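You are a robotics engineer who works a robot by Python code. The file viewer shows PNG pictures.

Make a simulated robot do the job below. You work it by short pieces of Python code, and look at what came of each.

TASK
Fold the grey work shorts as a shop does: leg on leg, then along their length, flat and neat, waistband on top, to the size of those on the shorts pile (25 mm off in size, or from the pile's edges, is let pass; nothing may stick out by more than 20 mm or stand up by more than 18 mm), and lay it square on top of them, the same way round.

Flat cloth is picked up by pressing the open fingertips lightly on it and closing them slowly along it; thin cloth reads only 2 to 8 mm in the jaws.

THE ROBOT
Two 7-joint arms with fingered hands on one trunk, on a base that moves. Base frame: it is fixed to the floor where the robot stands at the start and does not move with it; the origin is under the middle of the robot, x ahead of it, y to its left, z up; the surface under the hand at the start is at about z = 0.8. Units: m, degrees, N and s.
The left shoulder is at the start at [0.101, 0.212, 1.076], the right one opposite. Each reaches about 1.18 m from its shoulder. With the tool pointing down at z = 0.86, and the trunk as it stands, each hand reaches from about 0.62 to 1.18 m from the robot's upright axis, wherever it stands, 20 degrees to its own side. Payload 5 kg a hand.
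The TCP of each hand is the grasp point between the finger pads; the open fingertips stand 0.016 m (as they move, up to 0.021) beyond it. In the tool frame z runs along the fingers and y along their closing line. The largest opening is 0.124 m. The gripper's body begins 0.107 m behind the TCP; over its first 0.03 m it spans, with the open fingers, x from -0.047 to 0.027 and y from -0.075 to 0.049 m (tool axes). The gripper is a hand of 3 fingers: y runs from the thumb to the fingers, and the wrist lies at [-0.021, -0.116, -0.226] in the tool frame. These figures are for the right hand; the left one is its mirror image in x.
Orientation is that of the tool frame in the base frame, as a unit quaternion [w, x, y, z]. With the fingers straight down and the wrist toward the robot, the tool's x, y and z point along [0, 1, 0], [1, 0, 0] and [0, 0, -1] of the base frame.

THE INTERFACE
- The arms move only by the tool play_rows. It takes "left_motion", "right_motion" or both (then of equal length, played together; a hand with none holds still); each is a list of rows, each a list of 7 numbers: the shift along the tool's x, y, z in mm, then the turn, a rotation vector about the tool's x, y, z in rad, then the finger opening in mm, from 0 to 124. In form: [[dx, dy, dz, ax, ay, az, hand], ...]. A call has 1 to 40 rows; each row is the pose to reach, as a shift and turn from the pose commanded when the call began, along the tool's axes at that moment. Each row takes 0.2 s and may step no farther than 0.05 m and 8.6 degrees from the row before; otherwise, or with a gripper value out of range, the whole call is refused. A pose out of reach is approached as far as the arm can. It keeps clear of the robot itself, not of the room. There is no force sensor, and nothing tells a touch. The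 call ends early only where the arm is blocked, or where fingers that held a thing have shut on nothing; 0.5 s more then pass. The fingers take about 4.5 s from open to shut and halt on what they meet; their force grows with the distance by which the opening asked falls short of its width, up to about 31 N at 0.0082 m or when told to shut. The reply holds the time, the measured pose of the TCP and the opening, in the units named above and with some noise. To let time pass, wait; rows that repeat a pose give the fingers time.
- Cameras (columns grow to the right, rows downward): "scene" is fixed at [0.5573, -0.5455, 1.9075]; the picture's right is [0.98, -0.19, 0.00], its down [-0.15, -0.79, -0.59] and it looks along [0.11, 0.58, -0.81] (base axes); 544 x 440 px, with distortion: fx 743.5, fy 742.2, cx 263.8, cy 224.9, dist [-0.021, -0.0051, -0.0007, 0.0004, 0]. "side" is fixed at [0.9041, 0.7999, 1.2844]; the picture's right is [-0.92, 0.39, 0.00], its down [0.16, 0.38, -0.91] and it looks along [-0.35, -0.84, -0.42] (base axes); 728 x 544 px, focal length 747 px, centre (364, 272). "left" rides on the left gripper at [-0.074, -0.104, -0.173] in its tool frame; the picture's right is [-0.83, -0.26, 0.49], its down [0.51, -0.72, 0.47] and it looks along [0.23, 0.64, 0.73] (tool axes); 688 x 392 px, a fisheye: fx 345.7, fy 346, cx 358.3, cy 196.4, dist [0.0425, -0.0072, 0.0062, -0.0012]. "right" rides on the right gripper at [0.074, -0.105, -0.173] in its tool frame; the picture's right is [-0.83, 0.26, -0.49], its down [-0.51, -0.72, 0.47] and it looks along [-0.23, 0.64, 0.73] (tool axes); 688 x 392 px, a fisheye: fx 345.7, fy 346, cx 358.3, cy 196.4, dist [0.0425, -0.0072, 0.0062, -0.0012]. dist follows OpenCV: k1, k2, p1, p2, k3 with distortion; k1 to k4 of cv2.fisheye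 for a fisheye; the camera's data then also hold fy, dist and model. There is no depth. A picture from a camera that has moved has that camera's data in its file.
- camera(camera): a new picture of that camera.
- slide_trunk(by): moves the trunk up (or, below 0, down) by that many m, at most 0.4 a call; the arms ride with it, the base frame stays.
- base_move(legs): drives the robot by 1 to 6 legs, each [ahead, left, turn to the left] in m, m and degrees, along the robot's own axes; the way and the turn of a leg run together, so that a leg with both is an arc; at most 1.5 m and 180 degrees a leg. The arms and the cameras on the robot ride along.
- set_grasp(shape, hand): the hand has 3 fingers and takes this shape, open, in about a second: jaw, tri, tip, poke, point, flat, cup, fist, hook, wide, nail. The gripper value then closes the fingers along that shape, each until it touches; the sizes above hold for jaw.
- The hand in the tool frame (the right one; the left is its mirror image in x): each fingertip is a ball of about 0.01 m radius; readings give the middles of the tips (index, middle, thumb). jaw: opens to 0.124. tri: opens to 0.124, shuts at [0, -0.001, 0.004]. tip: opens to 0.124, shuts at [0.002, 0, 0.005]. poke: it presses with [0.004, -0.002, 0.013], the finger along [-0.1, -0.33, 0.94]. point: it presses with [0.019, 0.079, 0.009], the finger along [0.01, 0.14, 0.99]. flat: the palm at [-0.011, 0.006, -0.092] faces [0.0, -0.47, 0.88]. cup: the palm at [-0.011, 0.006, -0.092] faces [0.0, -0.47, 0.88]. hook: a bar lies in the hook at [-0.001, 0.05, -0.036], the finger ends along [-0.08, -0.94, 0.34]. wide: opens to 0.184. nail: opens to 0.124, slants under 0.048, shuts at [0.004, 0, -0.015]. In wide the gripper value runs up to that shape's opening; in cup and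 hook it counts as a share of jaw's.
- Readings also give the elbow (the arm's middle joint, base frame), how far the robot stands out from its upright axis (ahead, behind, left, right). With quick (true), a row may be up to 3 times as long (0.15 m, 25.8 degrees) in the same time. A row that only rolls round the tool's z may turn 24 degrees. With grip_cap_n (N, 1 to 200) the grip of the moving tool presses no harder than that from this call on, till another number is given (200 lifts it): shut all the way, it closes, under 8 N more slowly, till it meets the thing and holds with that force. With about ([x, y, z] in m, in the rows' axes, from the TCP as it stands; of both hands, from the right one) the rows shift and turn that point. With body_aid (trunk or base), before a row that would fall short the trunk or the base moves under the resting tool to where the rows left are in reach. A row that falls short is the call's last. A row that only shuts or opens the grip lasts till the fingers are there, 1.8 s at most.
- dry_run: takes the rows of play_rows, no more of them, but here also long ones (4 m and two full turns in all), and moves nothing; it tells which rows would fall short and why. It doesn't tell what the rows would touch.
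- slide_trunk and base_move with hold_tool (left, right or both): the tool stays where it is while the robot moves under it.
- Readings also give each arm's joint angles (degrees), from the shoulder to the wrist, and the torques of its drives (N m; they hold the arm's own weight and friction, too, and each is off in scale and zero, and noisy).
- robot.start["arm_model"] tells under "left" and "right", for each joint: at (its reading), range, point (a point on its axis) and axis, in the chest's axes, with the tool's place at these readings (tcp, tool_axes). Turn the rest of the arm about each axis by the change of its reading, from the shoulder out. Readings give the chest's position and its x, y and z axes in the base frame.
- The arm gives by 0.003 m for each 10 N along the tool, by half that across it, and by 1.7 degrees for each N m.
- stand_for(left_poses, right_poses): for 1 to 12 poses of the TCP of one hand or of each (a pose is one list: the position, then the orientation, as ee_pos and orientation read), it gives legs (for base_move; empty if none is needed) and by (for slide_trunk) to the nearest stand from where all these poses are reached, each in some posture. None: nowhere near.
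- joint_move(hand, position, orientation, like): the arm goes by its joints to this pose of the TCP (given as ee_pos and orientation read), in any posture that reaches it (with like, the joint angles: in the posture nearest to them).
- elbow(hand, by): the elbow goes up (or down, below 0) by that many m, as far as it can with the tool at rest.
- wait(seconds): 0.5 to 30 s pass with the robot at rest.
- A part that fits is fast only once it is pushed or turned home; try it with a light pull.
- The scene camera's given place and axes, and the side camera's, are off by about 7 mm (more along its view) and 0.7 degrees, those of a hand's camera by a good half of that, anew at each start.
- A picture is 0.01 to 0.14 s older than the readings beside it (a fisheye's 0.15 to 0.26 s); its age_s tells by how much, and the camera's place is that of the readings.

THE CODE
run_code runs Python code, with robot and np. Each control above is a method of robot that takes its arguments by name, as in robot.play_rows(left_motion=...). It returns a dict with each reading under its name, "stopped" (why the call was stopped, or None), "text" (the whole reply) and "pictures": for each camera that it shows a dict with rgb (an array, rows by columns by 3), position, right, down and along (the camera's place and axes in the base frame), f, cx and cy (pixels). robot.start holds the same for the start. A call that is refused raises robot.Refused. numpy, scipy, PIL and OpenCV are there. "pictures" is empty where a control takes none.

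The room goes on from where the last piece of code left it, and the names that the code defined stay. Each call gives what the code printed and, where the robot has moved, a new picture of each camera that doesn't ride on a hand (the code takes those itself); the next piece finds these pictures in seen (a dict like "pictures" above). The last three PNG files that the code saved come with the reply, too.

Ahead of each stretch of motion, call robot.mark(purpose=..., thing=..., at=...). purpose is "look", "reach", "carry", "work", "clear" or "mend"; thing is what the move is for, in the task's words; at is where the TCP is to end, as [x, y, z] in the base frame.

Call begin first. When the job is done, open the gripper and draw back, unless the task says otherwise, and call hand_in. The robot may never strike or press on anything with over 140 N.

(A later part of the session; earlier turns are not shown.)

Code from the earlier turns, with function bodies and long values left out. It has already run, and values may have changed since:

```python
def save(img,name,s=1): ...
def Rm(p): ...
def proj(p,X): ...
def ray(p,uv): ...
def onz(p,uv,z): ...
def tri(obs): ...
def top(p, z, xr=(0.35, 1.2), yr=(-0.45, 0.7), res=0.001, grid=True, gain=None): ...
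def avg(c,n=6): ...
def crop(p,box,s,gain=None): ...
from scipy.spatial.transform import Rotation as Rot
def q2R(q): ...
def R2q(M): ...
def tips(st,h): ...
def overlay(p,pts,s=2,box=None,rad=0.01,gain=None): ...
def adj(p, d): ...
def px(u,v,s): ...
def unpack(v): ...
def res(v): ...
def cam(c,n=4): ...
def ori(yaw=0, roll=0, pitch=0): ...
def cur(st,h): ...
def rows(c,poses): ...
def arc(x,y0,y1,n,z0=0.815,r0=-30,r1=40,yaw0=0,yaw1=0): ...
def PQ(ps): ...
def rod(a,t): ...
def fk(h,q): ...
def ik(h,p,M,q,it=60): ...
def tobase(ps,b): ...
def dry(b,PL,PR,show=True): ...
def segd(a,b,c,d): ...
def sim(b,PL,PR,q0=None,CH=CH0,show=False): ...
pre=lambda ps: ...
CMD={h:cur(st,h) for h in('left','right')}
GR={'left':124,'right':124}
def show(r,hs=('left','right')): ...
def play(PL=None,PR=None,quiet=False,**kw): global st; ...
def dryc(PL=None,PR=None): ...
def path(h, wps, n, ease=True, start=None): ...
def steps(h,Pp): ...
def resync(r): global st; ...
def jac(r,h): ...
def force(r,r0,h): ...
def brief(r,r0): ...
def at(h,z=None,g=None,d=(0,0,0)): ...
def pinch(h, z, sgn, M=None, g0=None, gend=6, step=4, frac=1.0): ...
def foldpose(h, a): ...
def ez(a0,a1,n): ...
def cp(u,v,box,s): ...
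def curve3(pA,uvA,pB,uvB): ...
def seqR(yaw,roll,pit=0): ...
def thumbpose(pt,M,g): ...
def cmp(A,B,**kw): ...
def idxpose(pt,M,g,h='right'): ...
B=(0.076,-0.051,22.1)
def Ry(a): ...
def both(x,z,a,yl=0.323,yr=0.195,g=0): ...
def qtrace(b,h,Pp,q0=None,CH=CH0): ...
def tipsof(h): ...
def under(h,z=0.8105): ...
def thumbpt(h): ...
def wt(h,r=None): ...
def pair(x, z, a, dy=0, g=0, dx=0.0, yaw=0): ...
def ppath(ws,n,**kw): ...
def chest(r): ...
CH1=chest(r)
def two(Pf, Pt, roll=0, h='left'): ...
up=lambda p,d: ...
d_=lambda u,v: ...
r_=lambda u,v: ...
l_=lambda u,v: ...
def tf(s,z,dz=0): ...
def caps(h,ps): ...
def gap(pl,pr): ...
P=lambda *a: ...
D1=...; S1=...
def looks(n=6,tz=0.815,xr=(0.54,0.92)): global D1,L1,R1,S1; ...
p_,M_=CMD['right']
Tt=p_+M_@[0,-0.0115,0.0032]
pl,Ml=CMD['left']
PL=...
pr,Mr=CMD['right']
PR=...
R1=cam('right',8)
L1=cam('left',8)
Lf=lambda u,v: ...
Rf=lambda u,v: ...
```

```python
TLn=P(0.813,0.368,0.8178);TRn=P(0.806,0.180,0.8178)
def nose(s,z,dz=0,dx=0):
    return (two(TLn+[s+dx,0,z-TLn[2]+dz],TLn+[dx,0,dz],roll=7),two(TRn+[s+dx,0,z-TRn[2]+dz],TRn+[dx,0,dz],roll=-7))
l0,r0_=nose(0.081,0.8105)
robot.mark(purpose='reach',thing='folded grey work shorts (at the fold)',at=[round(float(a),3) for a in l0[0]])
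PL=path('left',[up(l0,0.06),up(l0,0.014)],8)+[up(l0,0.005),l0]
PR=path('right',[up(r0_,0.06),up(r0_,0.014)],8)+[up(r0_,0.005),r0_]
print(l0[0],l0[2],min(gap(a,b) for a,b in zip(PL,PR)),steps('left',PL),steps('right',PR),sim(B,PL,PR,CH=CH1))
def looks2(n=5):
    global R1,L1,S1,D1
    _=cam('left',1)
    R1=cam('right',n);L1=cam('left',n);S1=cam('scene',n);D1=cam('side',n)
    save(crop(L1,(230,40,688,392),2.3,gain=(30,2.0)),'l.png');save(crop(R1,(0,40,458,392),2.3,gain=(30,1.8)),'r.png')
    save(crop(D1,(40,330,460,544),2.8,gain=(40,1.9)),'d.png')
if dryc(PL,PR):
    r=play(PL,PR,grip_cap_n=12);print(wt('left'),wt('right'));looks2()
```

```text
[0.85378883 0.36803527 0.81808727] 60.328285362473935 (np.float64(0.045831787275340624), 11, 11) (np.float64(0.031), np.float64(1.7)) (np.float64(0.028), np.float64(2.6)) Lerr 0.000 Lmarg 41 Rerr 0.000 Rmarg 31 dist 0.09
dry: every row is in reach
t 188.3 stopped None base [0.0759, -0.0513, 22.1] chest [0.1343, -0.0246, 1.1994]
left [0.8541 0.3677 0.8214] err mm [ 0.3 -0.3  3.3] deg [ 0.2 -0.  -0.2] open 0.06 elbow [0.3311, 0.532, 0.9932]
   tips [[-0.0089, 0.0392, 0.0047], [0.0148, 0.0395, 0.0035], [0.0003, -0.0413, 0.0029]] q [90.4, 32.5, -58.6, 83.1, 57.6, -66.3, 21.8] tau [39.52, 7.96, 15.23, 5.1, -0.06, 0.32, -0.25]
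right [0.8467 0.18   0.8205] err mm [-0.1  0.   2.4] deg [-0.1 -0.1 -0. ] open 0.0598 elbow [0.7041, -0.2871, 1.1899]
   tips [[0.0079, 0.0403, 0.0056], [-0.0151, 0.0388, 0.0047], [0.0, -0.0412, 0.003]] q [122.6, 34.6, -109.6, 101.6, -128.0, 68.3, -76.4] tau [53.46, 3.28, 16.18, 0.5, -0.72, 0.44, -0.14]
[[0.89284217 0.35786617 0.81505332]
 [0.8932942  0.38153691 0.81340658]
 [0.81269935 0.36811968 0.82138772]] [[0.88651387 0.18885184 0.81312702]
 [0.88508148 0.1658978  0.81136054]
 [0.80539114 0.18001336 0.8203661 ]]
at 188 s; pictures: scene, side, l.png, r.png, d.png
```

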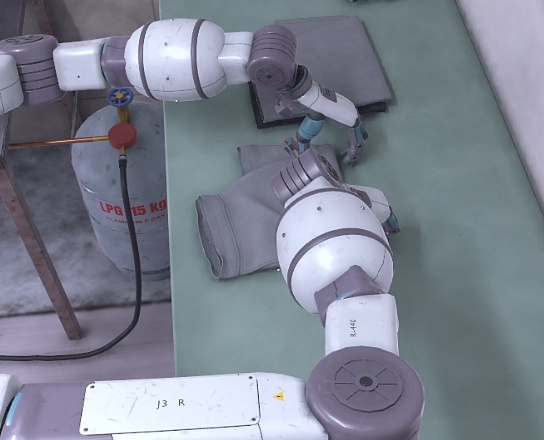

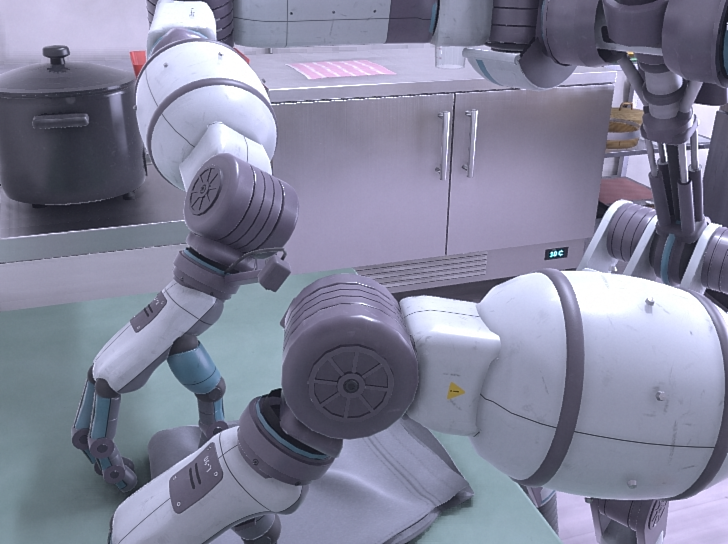

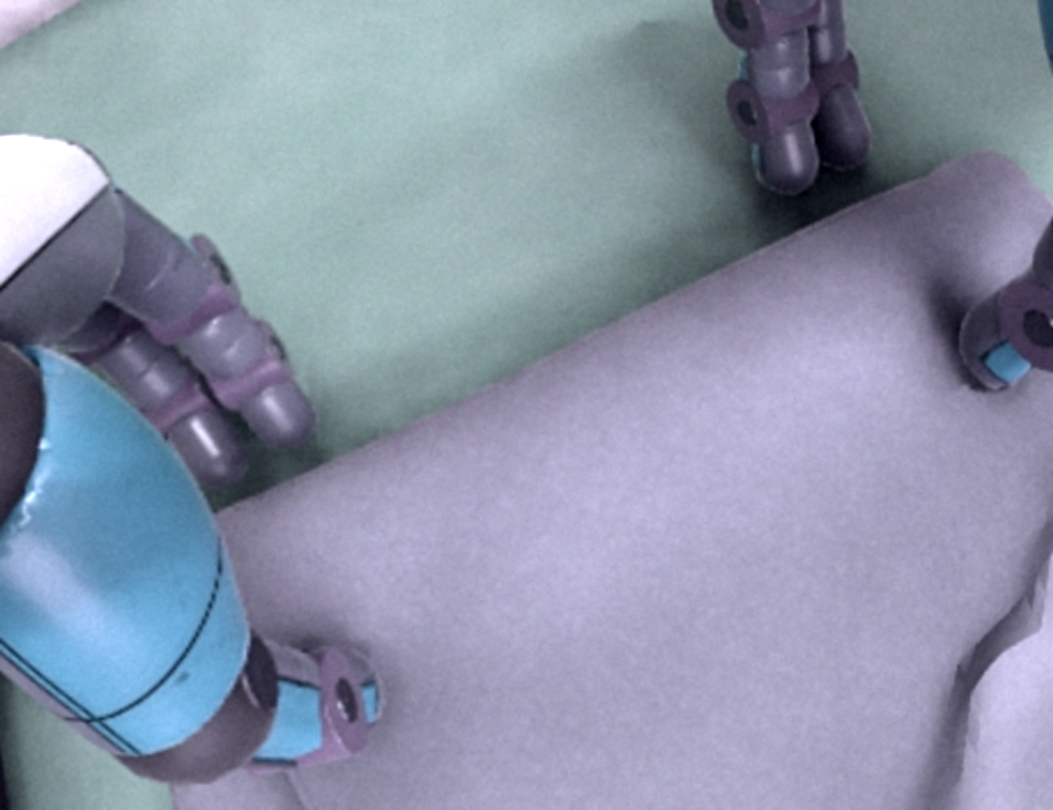

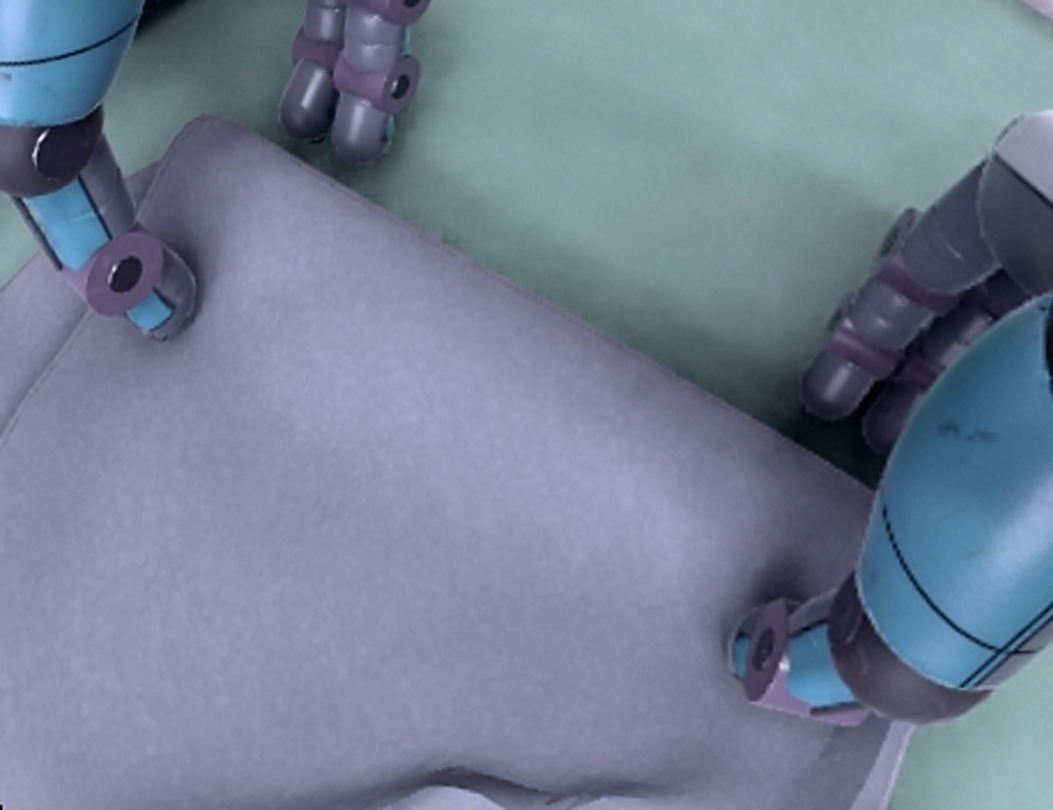

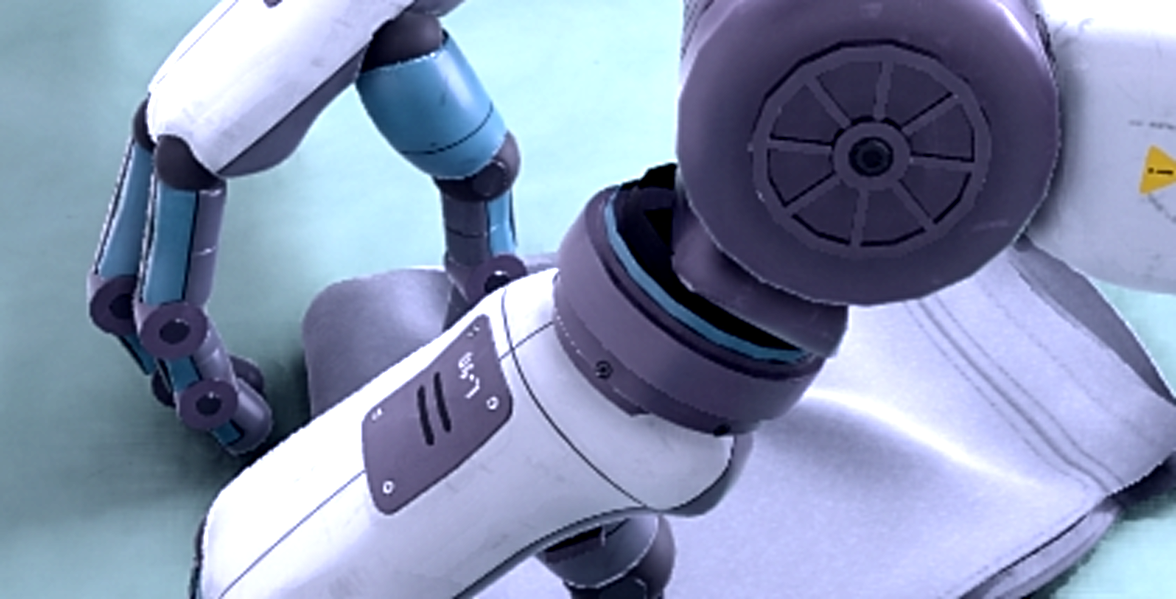

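```python
sz=[(0.076,0.811),(0.071,0.811),(0.067,0.8115),(0.063,0.8135),(0.059,0.816),(0.055,0.818),(0.051,0.8195),(0.047,0.820)]
W=[nose(*a) for a in sz];PL=[w[0] for w in W];PR=[w[1] for w in W]
r=play(PL,PR);print(wt('left'),wt('right'));looks2()
```

```text
t 190.4 stopped None base [0.0759, -0.0513, 22.1] chest [0.1345, -0.0247, 1.1994]
left [0.8357 0.3672 0.8248] err mm [-0.5 -1.4  2. ] deg [-0.1  0.  -0.3] open 0.026 elbow [0.2859, 0.5509, 0.9749]
   tips [[-0.0093, 0.0189, 0.0021], [0.0153, 0.0229, 0.003], [-0.0001, -0.0132, 0.0009]] q [85.5, 37.2, -56.4, 91.9, 51.8, -59.5, 26.6] tau [37.82, 10.24, 16.84, 5.3, -0.21, 0.63, -0.32]
right [0.8292 0.1797 0.8261] err mm [-0.   0.3  3.3] deg [0.  0.  0.2] open 0.0294 elbow [0.7049, -0.285, 1.1881]
   tips [[0.0077, 0.0215, 0.0041], [-0.0157, 0.0233, 0.0047], [0.0004, -0.0223, 0.0026]] q [122.4, 34.3, -111.1, 107.8, -138.9, 74.2, -67.4] tau [50.79, 2.59, 16.29, 0.79, -0.86, 0.49, -0.18]
[[0.85466122 0.35780316 0.82533049]
 [0.85883674 0.38212552 0.82173078]
 [0.82260932 0.36692708 0.82289749]] [[0.85092733 0.18771134 0.82465371]
 [0.85284736 0.16455076 0.82132787]
 [0.80716793 0.18055382 0.82184927]]
at 192 s; pictures: scene, side, l.png, r.png, d.png
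```

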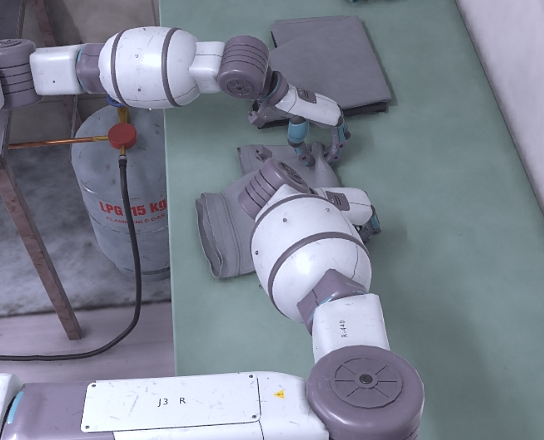

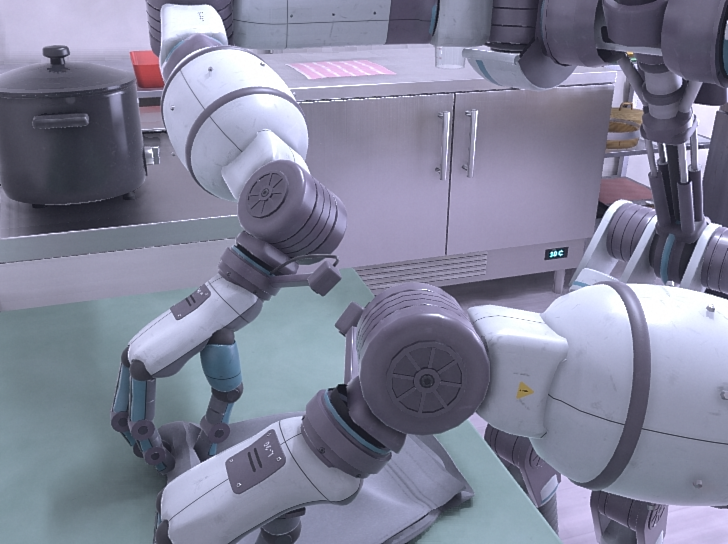

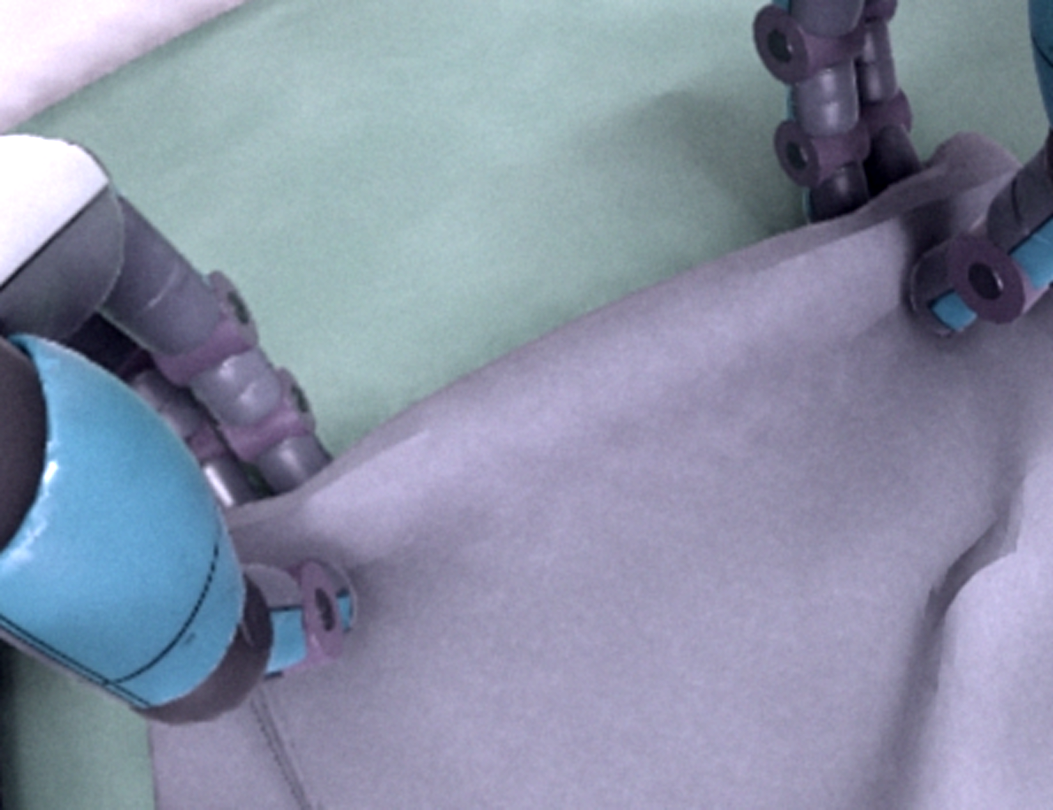

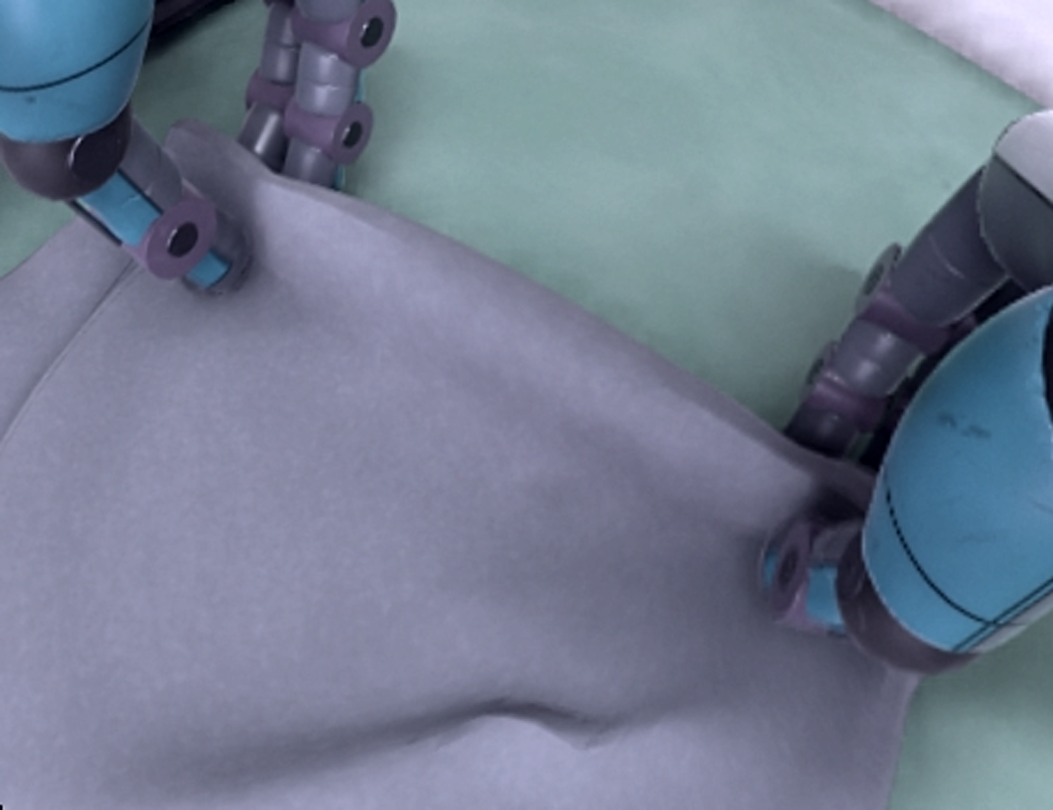

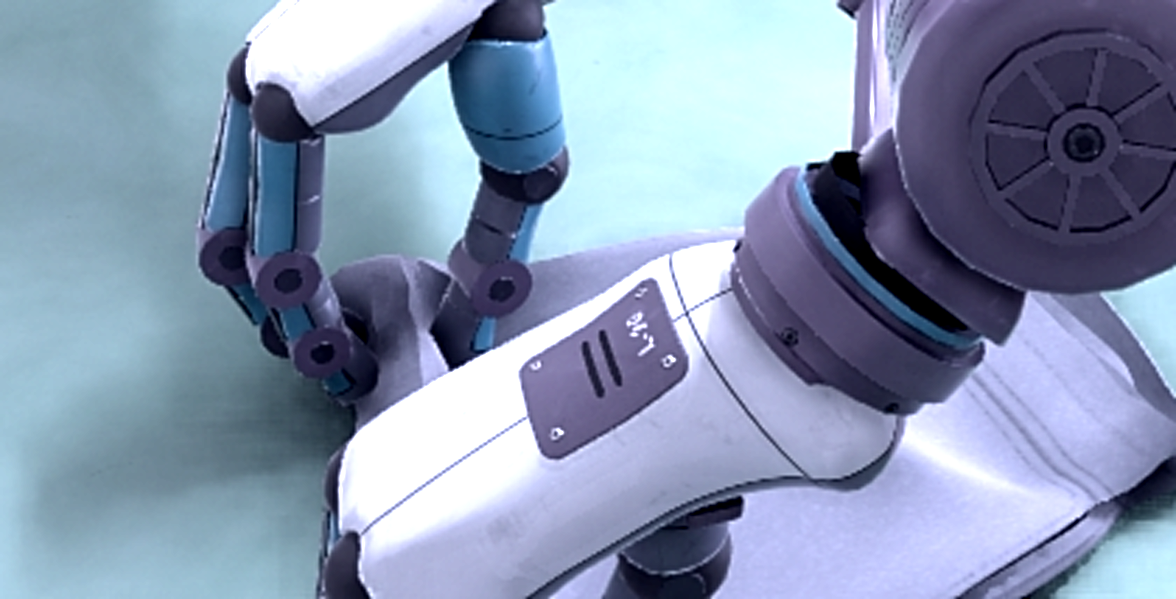

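```python
D1=cam('side',14);S1=cam('scene',14);L1=cam('left',8);R1=cam('right',8)
save(np.hstack([crop(D1,(120,390,240,510),5,gain=(30,2.6)),crop(S1,(285,120,365,200),7.5,gain=(30,2.6))]),'d.png')
save(np.hstack([top(R1,0.81,(0.78,0.92),(0.1,0.46),0.0006,gain=(35,2.0)),top(L1,0.81,(0.78,0.92),(0.1,0.46),0.0006,gain=(35,2.2))]),'t.png')
save(crop(S1,(340,190,400,260),10,gain=(20,2.8)),'s.png')
```

```text
at 192 s; pictures: d.png, t.png, s.png
```

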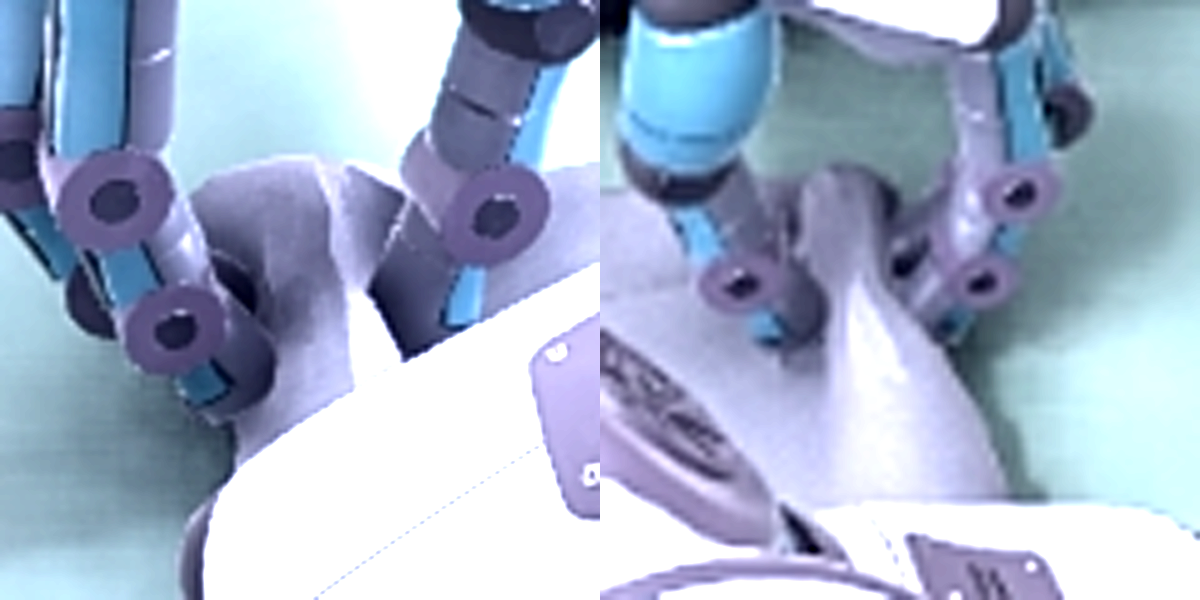

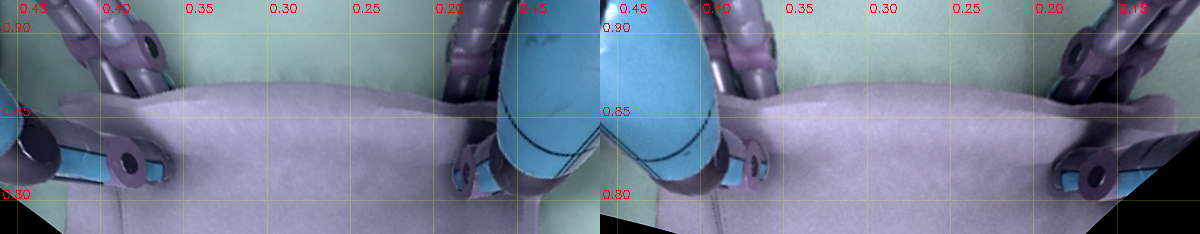

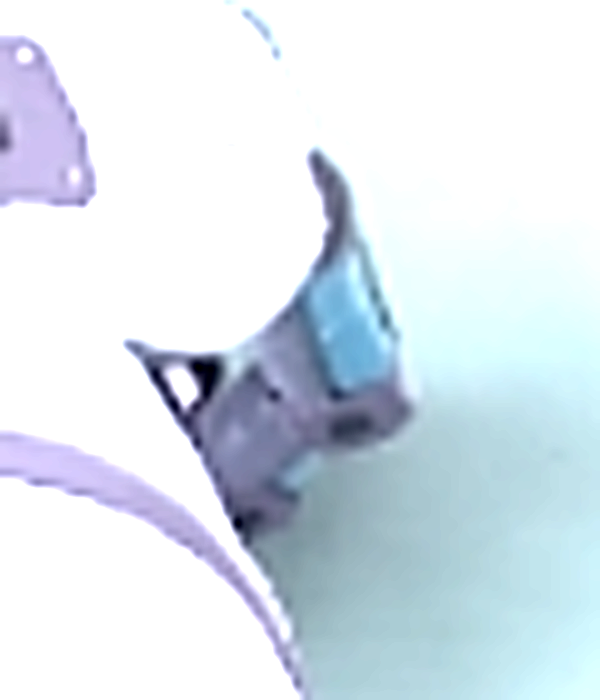

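```python
pl,Ml=CMD['left'];pr,Mr=CMD['right'];print(pl,pr,GR)
gl=(22,18,14,10,6,0,0,0);fr=(0.2,0.4,0.6,0.8,1,1,1,1);dz=(0.001,0.002,0.003,0.003,0.003,0.003,0.0035,0.004)
PL=[(pl+[f*(0.840-pl[0]),0,z],Ml,g) for g,f,z in zip(gl,fr,dz)]
PR=[(pr+[f*(0.834-pr[0]),0,z],Mr,g) for g,f,z in zip(gl,fr,dz)]
r=play(PL,PR,grip_cap_n=16);print(wt('left'),wt('right'));looks2()
```

```text
[0.83620154 0.36861407 0.82280117] [0.82920154 0.17938593 0.82280117] {'left': 26.051461188787794, 'right': 26.051461188787794}
t 193.8 stopped None base [0.0759, -0.0513, 22.1] chest [0.1347, -0.0245, 1.1993]
left [0.8392 0.3682 0.8275] err mm [-0.8 -0.4  0.7] deg [-0.1  0.3 -0.1] open 0.0133 elbow [0.289, 0.5501, 0.976]
   tips [[-0.0078, 0.0146, 0.0034], [0.0144, 0.0163, 0.0044], [-0.0011, -0.0095, 0.0015]] q [85.9, 36.9, -56.4, 91.4, 52.1, -59.8, 26.3] tau [40.64, 10.31, 18.37, 5.3, -0.49, 0.97, -0.27]
right [0.8339 0.18   0.829 ] err mm [-0.1  0.6  2.2] deg [0.  0.  0.2] open 0.0097 elbow [0.7042, -0.285, 1.1902]
   tips [[0.0087, 0.0123, 0.0043], [-0.0156, 0.0124, 0.0038], [0.0013, -0.0119, 0.0026]] q [122.6, 34.4, -110.9, 107.4, -138.6, 73.9, -68.0] tau [51.78, 4.2, 16.45, 0.65, -1.08, 0.78, -0.14]
[[0.8539968  0.36014671 0.82617356]
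 [0.85580475 0.3820631  0.82254957]
 [0.82983414 0.36685212 0.82545701]] [[0.8464673  0.18908526 0.82676592]
 [0.84661011 0.16490714 0.82428631]
 [0.82223345 0.18168263 0.82566529]]
at 197 s; pictures: scene, side, l.png, r.png, d.png
```

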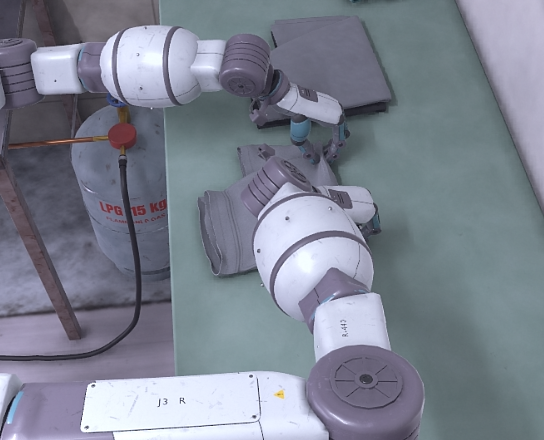

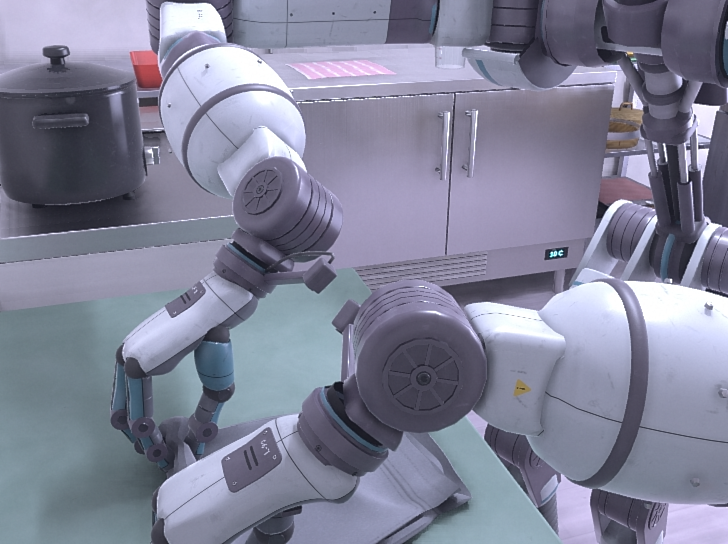

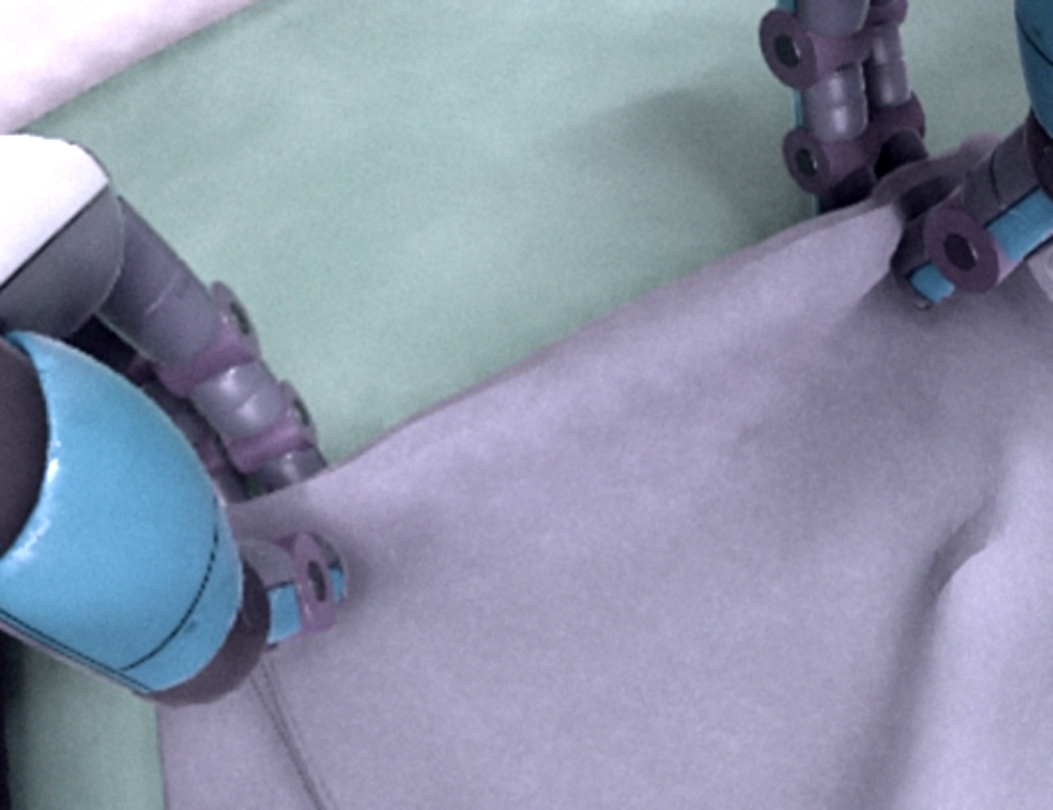

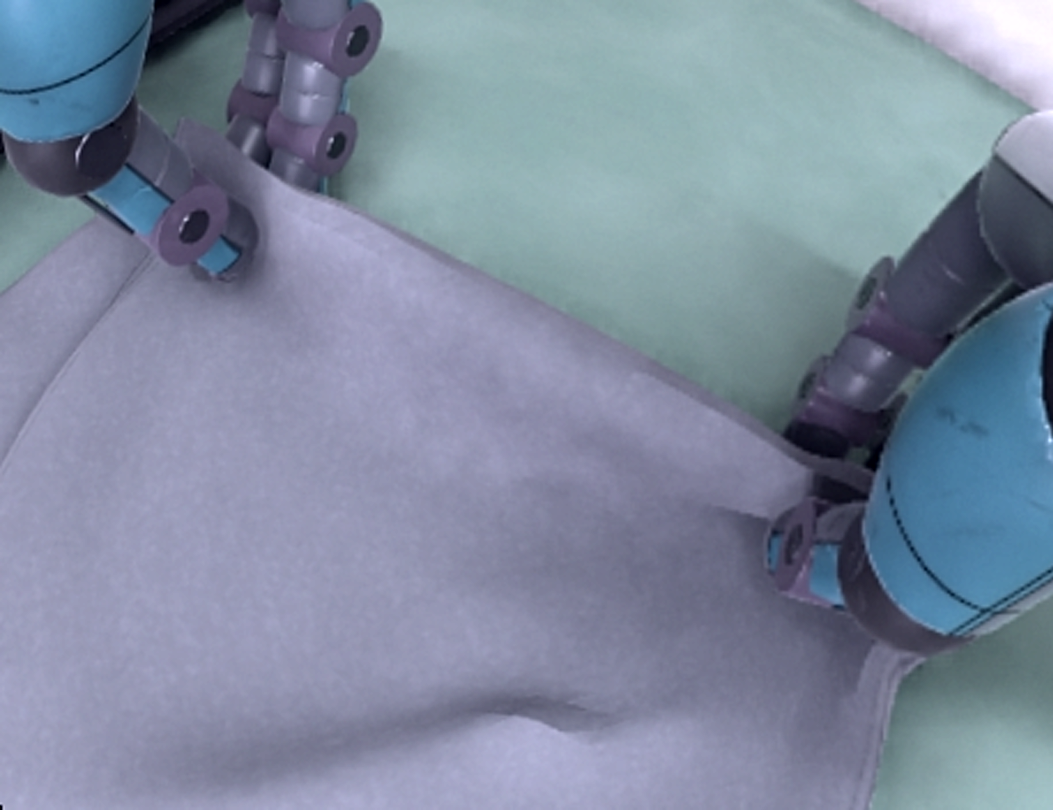

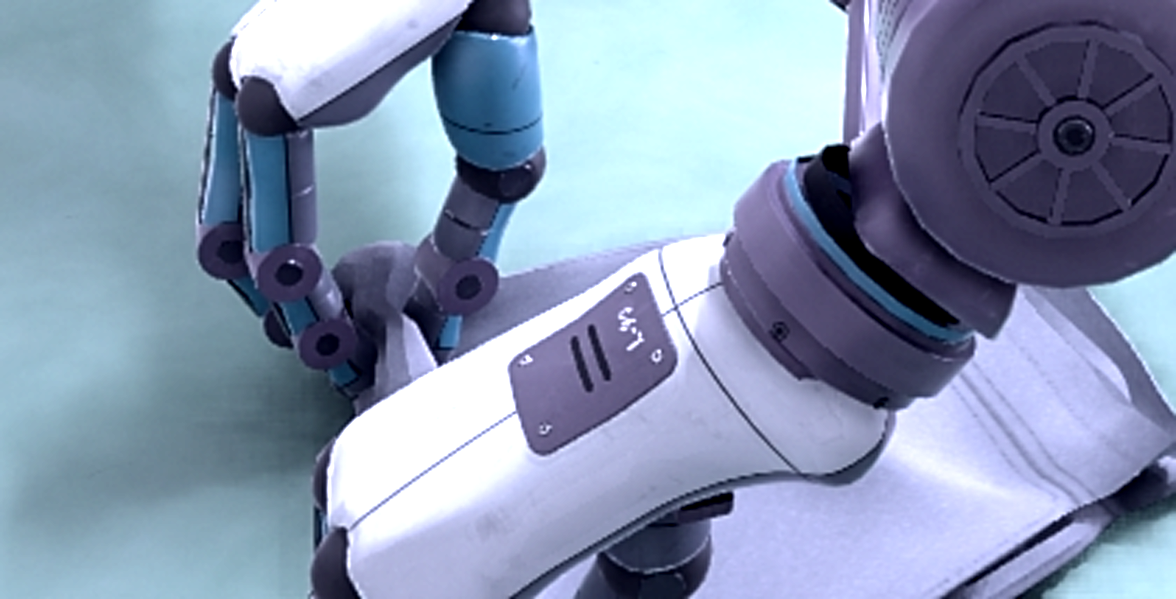

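```python
robot.mark(purpose='carry',thing='folded grey work shorts, to the shorts pile',at=[1.01,0.72,0.86])
pL0,ML0=CMD['left'][0].copy(),CMD['left'][1].copy();pR0,MR0=CMD['right'][0].copy(),CMD['right'][1].copy()
C0=0.5*(pL0+pR0);H0=0.5*(pL0-pR0);print(C0,H0)
def pair(x,y,z,a=0,yaw=0,g=0,sp=0,dz=0):
    Z=Rot.from_euler('z',yaw,degrees=True).as_matrix();c=np.array([x,y,z]);hh=H0+[0,sp/2,dz/2]
    return (c+Z@hh,Z@Ry(a)@ML0,g),(c-Z@hh,Z@Ry(a)@MR0,g)
PL,PR=ppath([pair(0.834,C0[1],0.86,-2),pair(0.815,C0[1],0.93,-4)],8)
r=play(PL,PR);print(wt('left'),wt('right'))
def looks3(n=5,sb=(160,40,460,300)):
    global R1,L1,S1,D1
    _=cam('left',1)
    R1=cam('right',n);L1=cam('left',n);S1=cam('scene',n);D1=cam('side',n)
    save(np.vstack([crop(L1,(0,0,688,392),1.4,gain=(30,1.8)),crop(R1,(0,0,688,392),1.4,gain=(30,1.7))]),'l.png')
    save(crop(D1,(0,200,560,544),2.1,gain=(30,1.6)),'d.png');save(crop(S1,sb,3.6,gain=(30,1.8)),'s.png')
looks3()
```

```text
[0.837      0.274      0.82680117] [0.003      0.09461407 0.        ]
t 199.1 stopped None base [0.0759, -0.0513, 22.1] chest [0.1352, -0.0242, 1.1992]
left [0.8176 0.3686 0.9292] err mm [-0.4 -0.  -0.8] deg [-0.2  0.  -0. ] open 0.0092 elbow [0.3021, 0.5669, 1.0251]
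   tips [[-0.0089, 0.0144, 0.0039], [0.0142, 0.0134, 0.0042], [-0.0017, -0.0094, 0.0015]] q [93.1, 38.4, -54.8, 95.5, 58.8, -71.5, 28.1] tau [43.03, 7.86, 19.64, 4.58, -0.32, 1.29, -0.26]
right [0.8119 0.1804 0.9316] err mm [-0.1  1.   1.6] deg [-0.  -0.3  0.2] open 0.0099 elbow [0.698, -0.2999, 1.2479]
   tips [[0.0087, 0.0123, 0.0043], [-0.0156, 0.0124, 0.0038], [0.0013, -0.0119, 0.0026]] q [130.5, 36.1, -106.7, 111.3, -125.8, 78.0, -72.8] tau [52.29, 2.03, 16.06, -1.39, -1.07, 0.35, -0.18]
[[0.83210468 0.35941461 0.92654996]
 [0.83092409 0.3822888  0.92337545]
 [0.80822766 0.3666425  0.92784818]] [[0.82430236 0.18947722 0.92855769]
 [0.82427885 0.16529591 0.92610541]
 [0.80004518 0.18208319 0.92901346]]
at 200 s; pictures: scene, side, l.png, d.png, s.png
```

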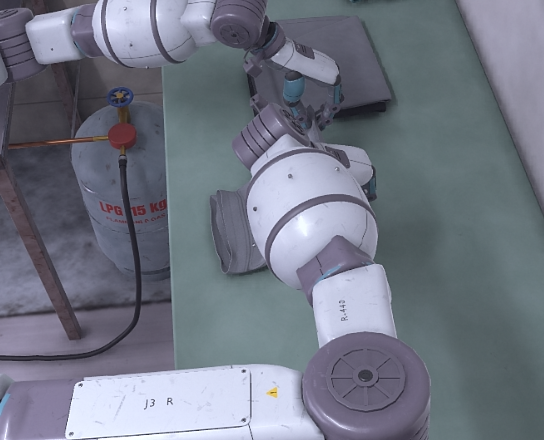

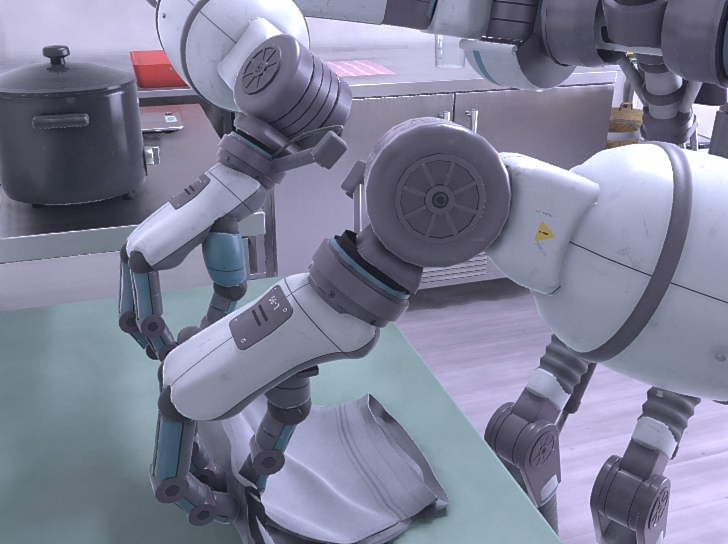

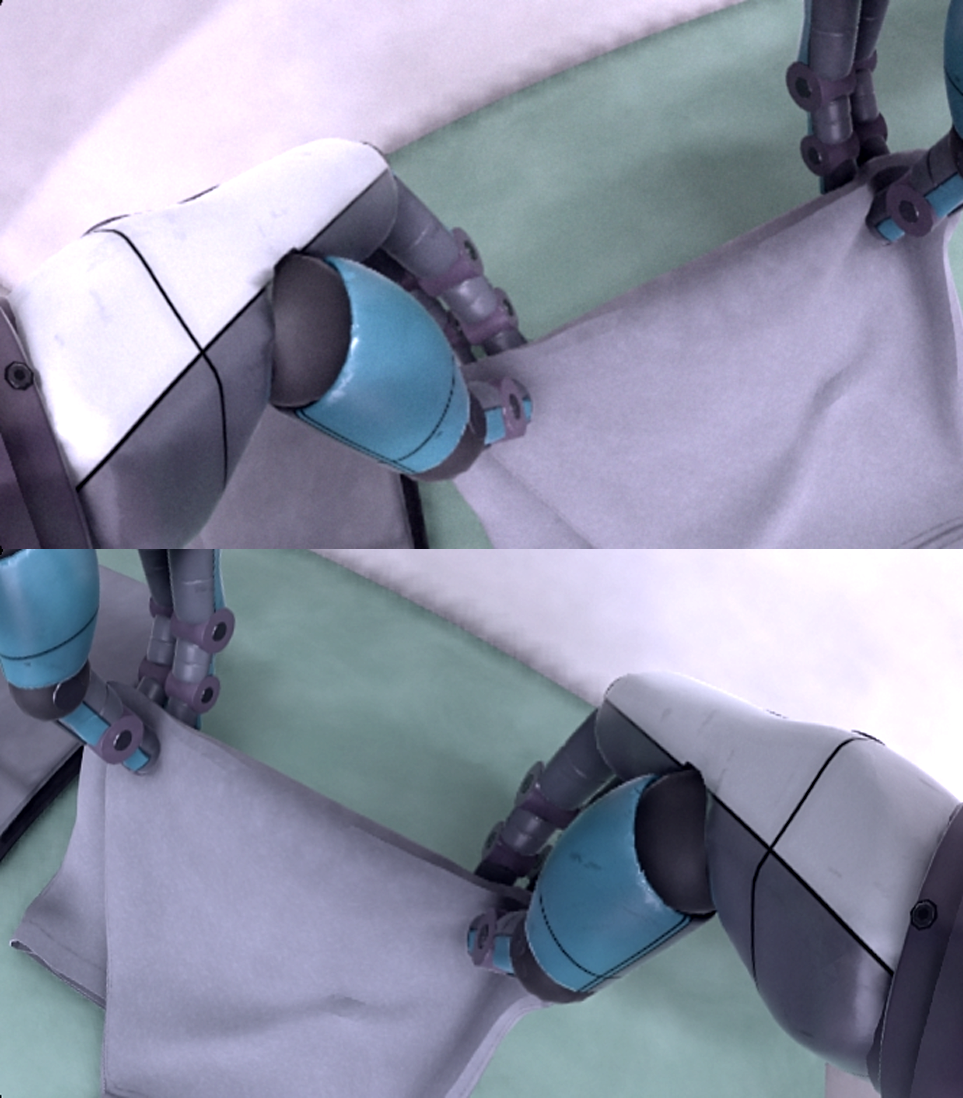

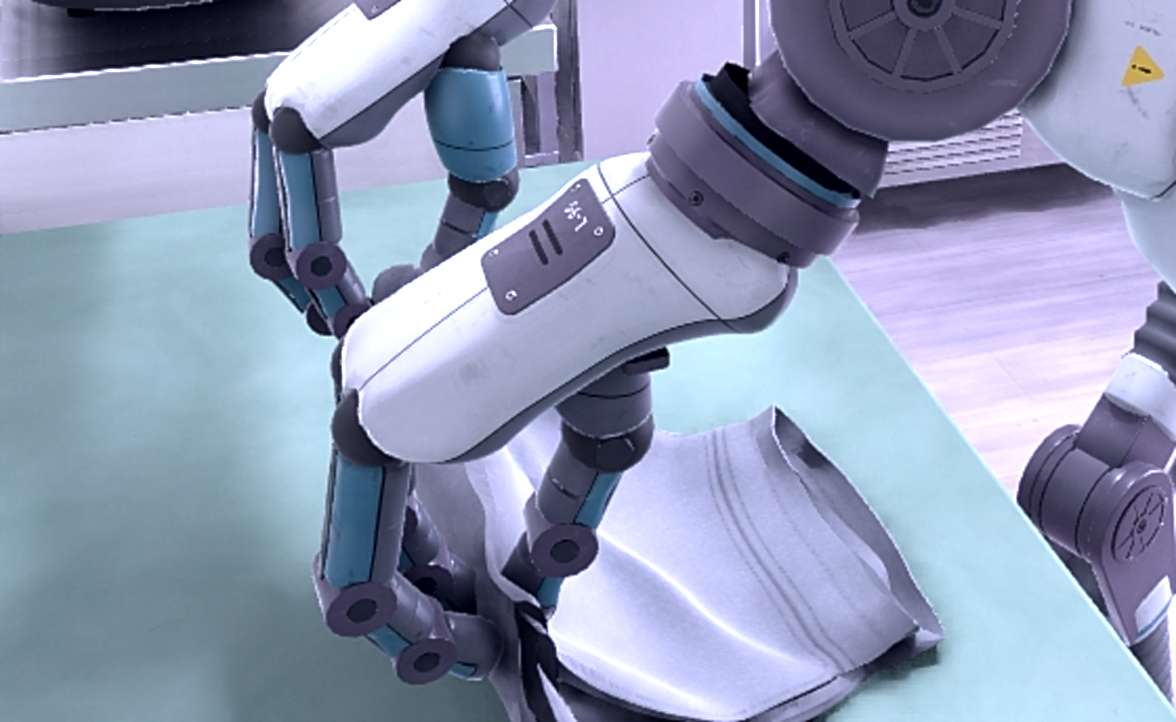

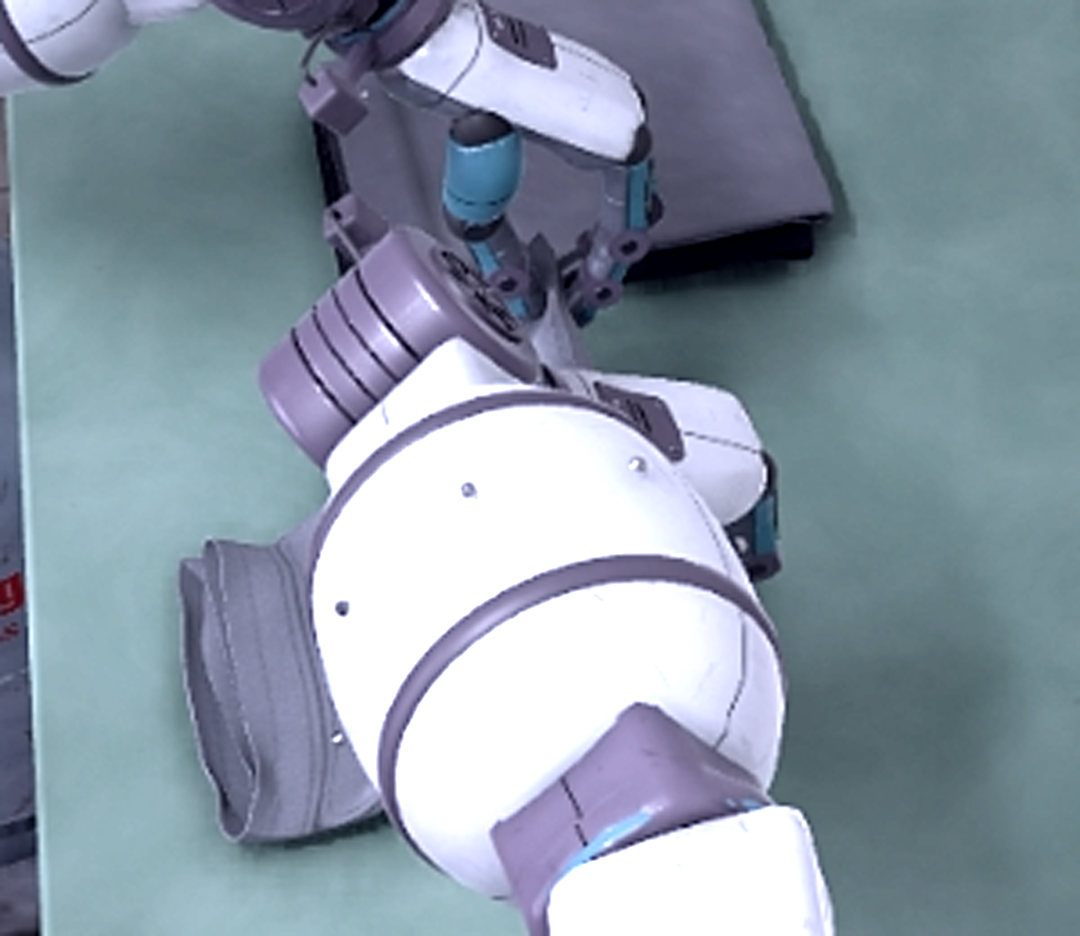

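```python
D1=cam('side',16)
save(crop(D1,(190,440,320,544),9,gain=(10,2.6)),'d.png')
```

```text
at 200 s; pictures: d.png
```

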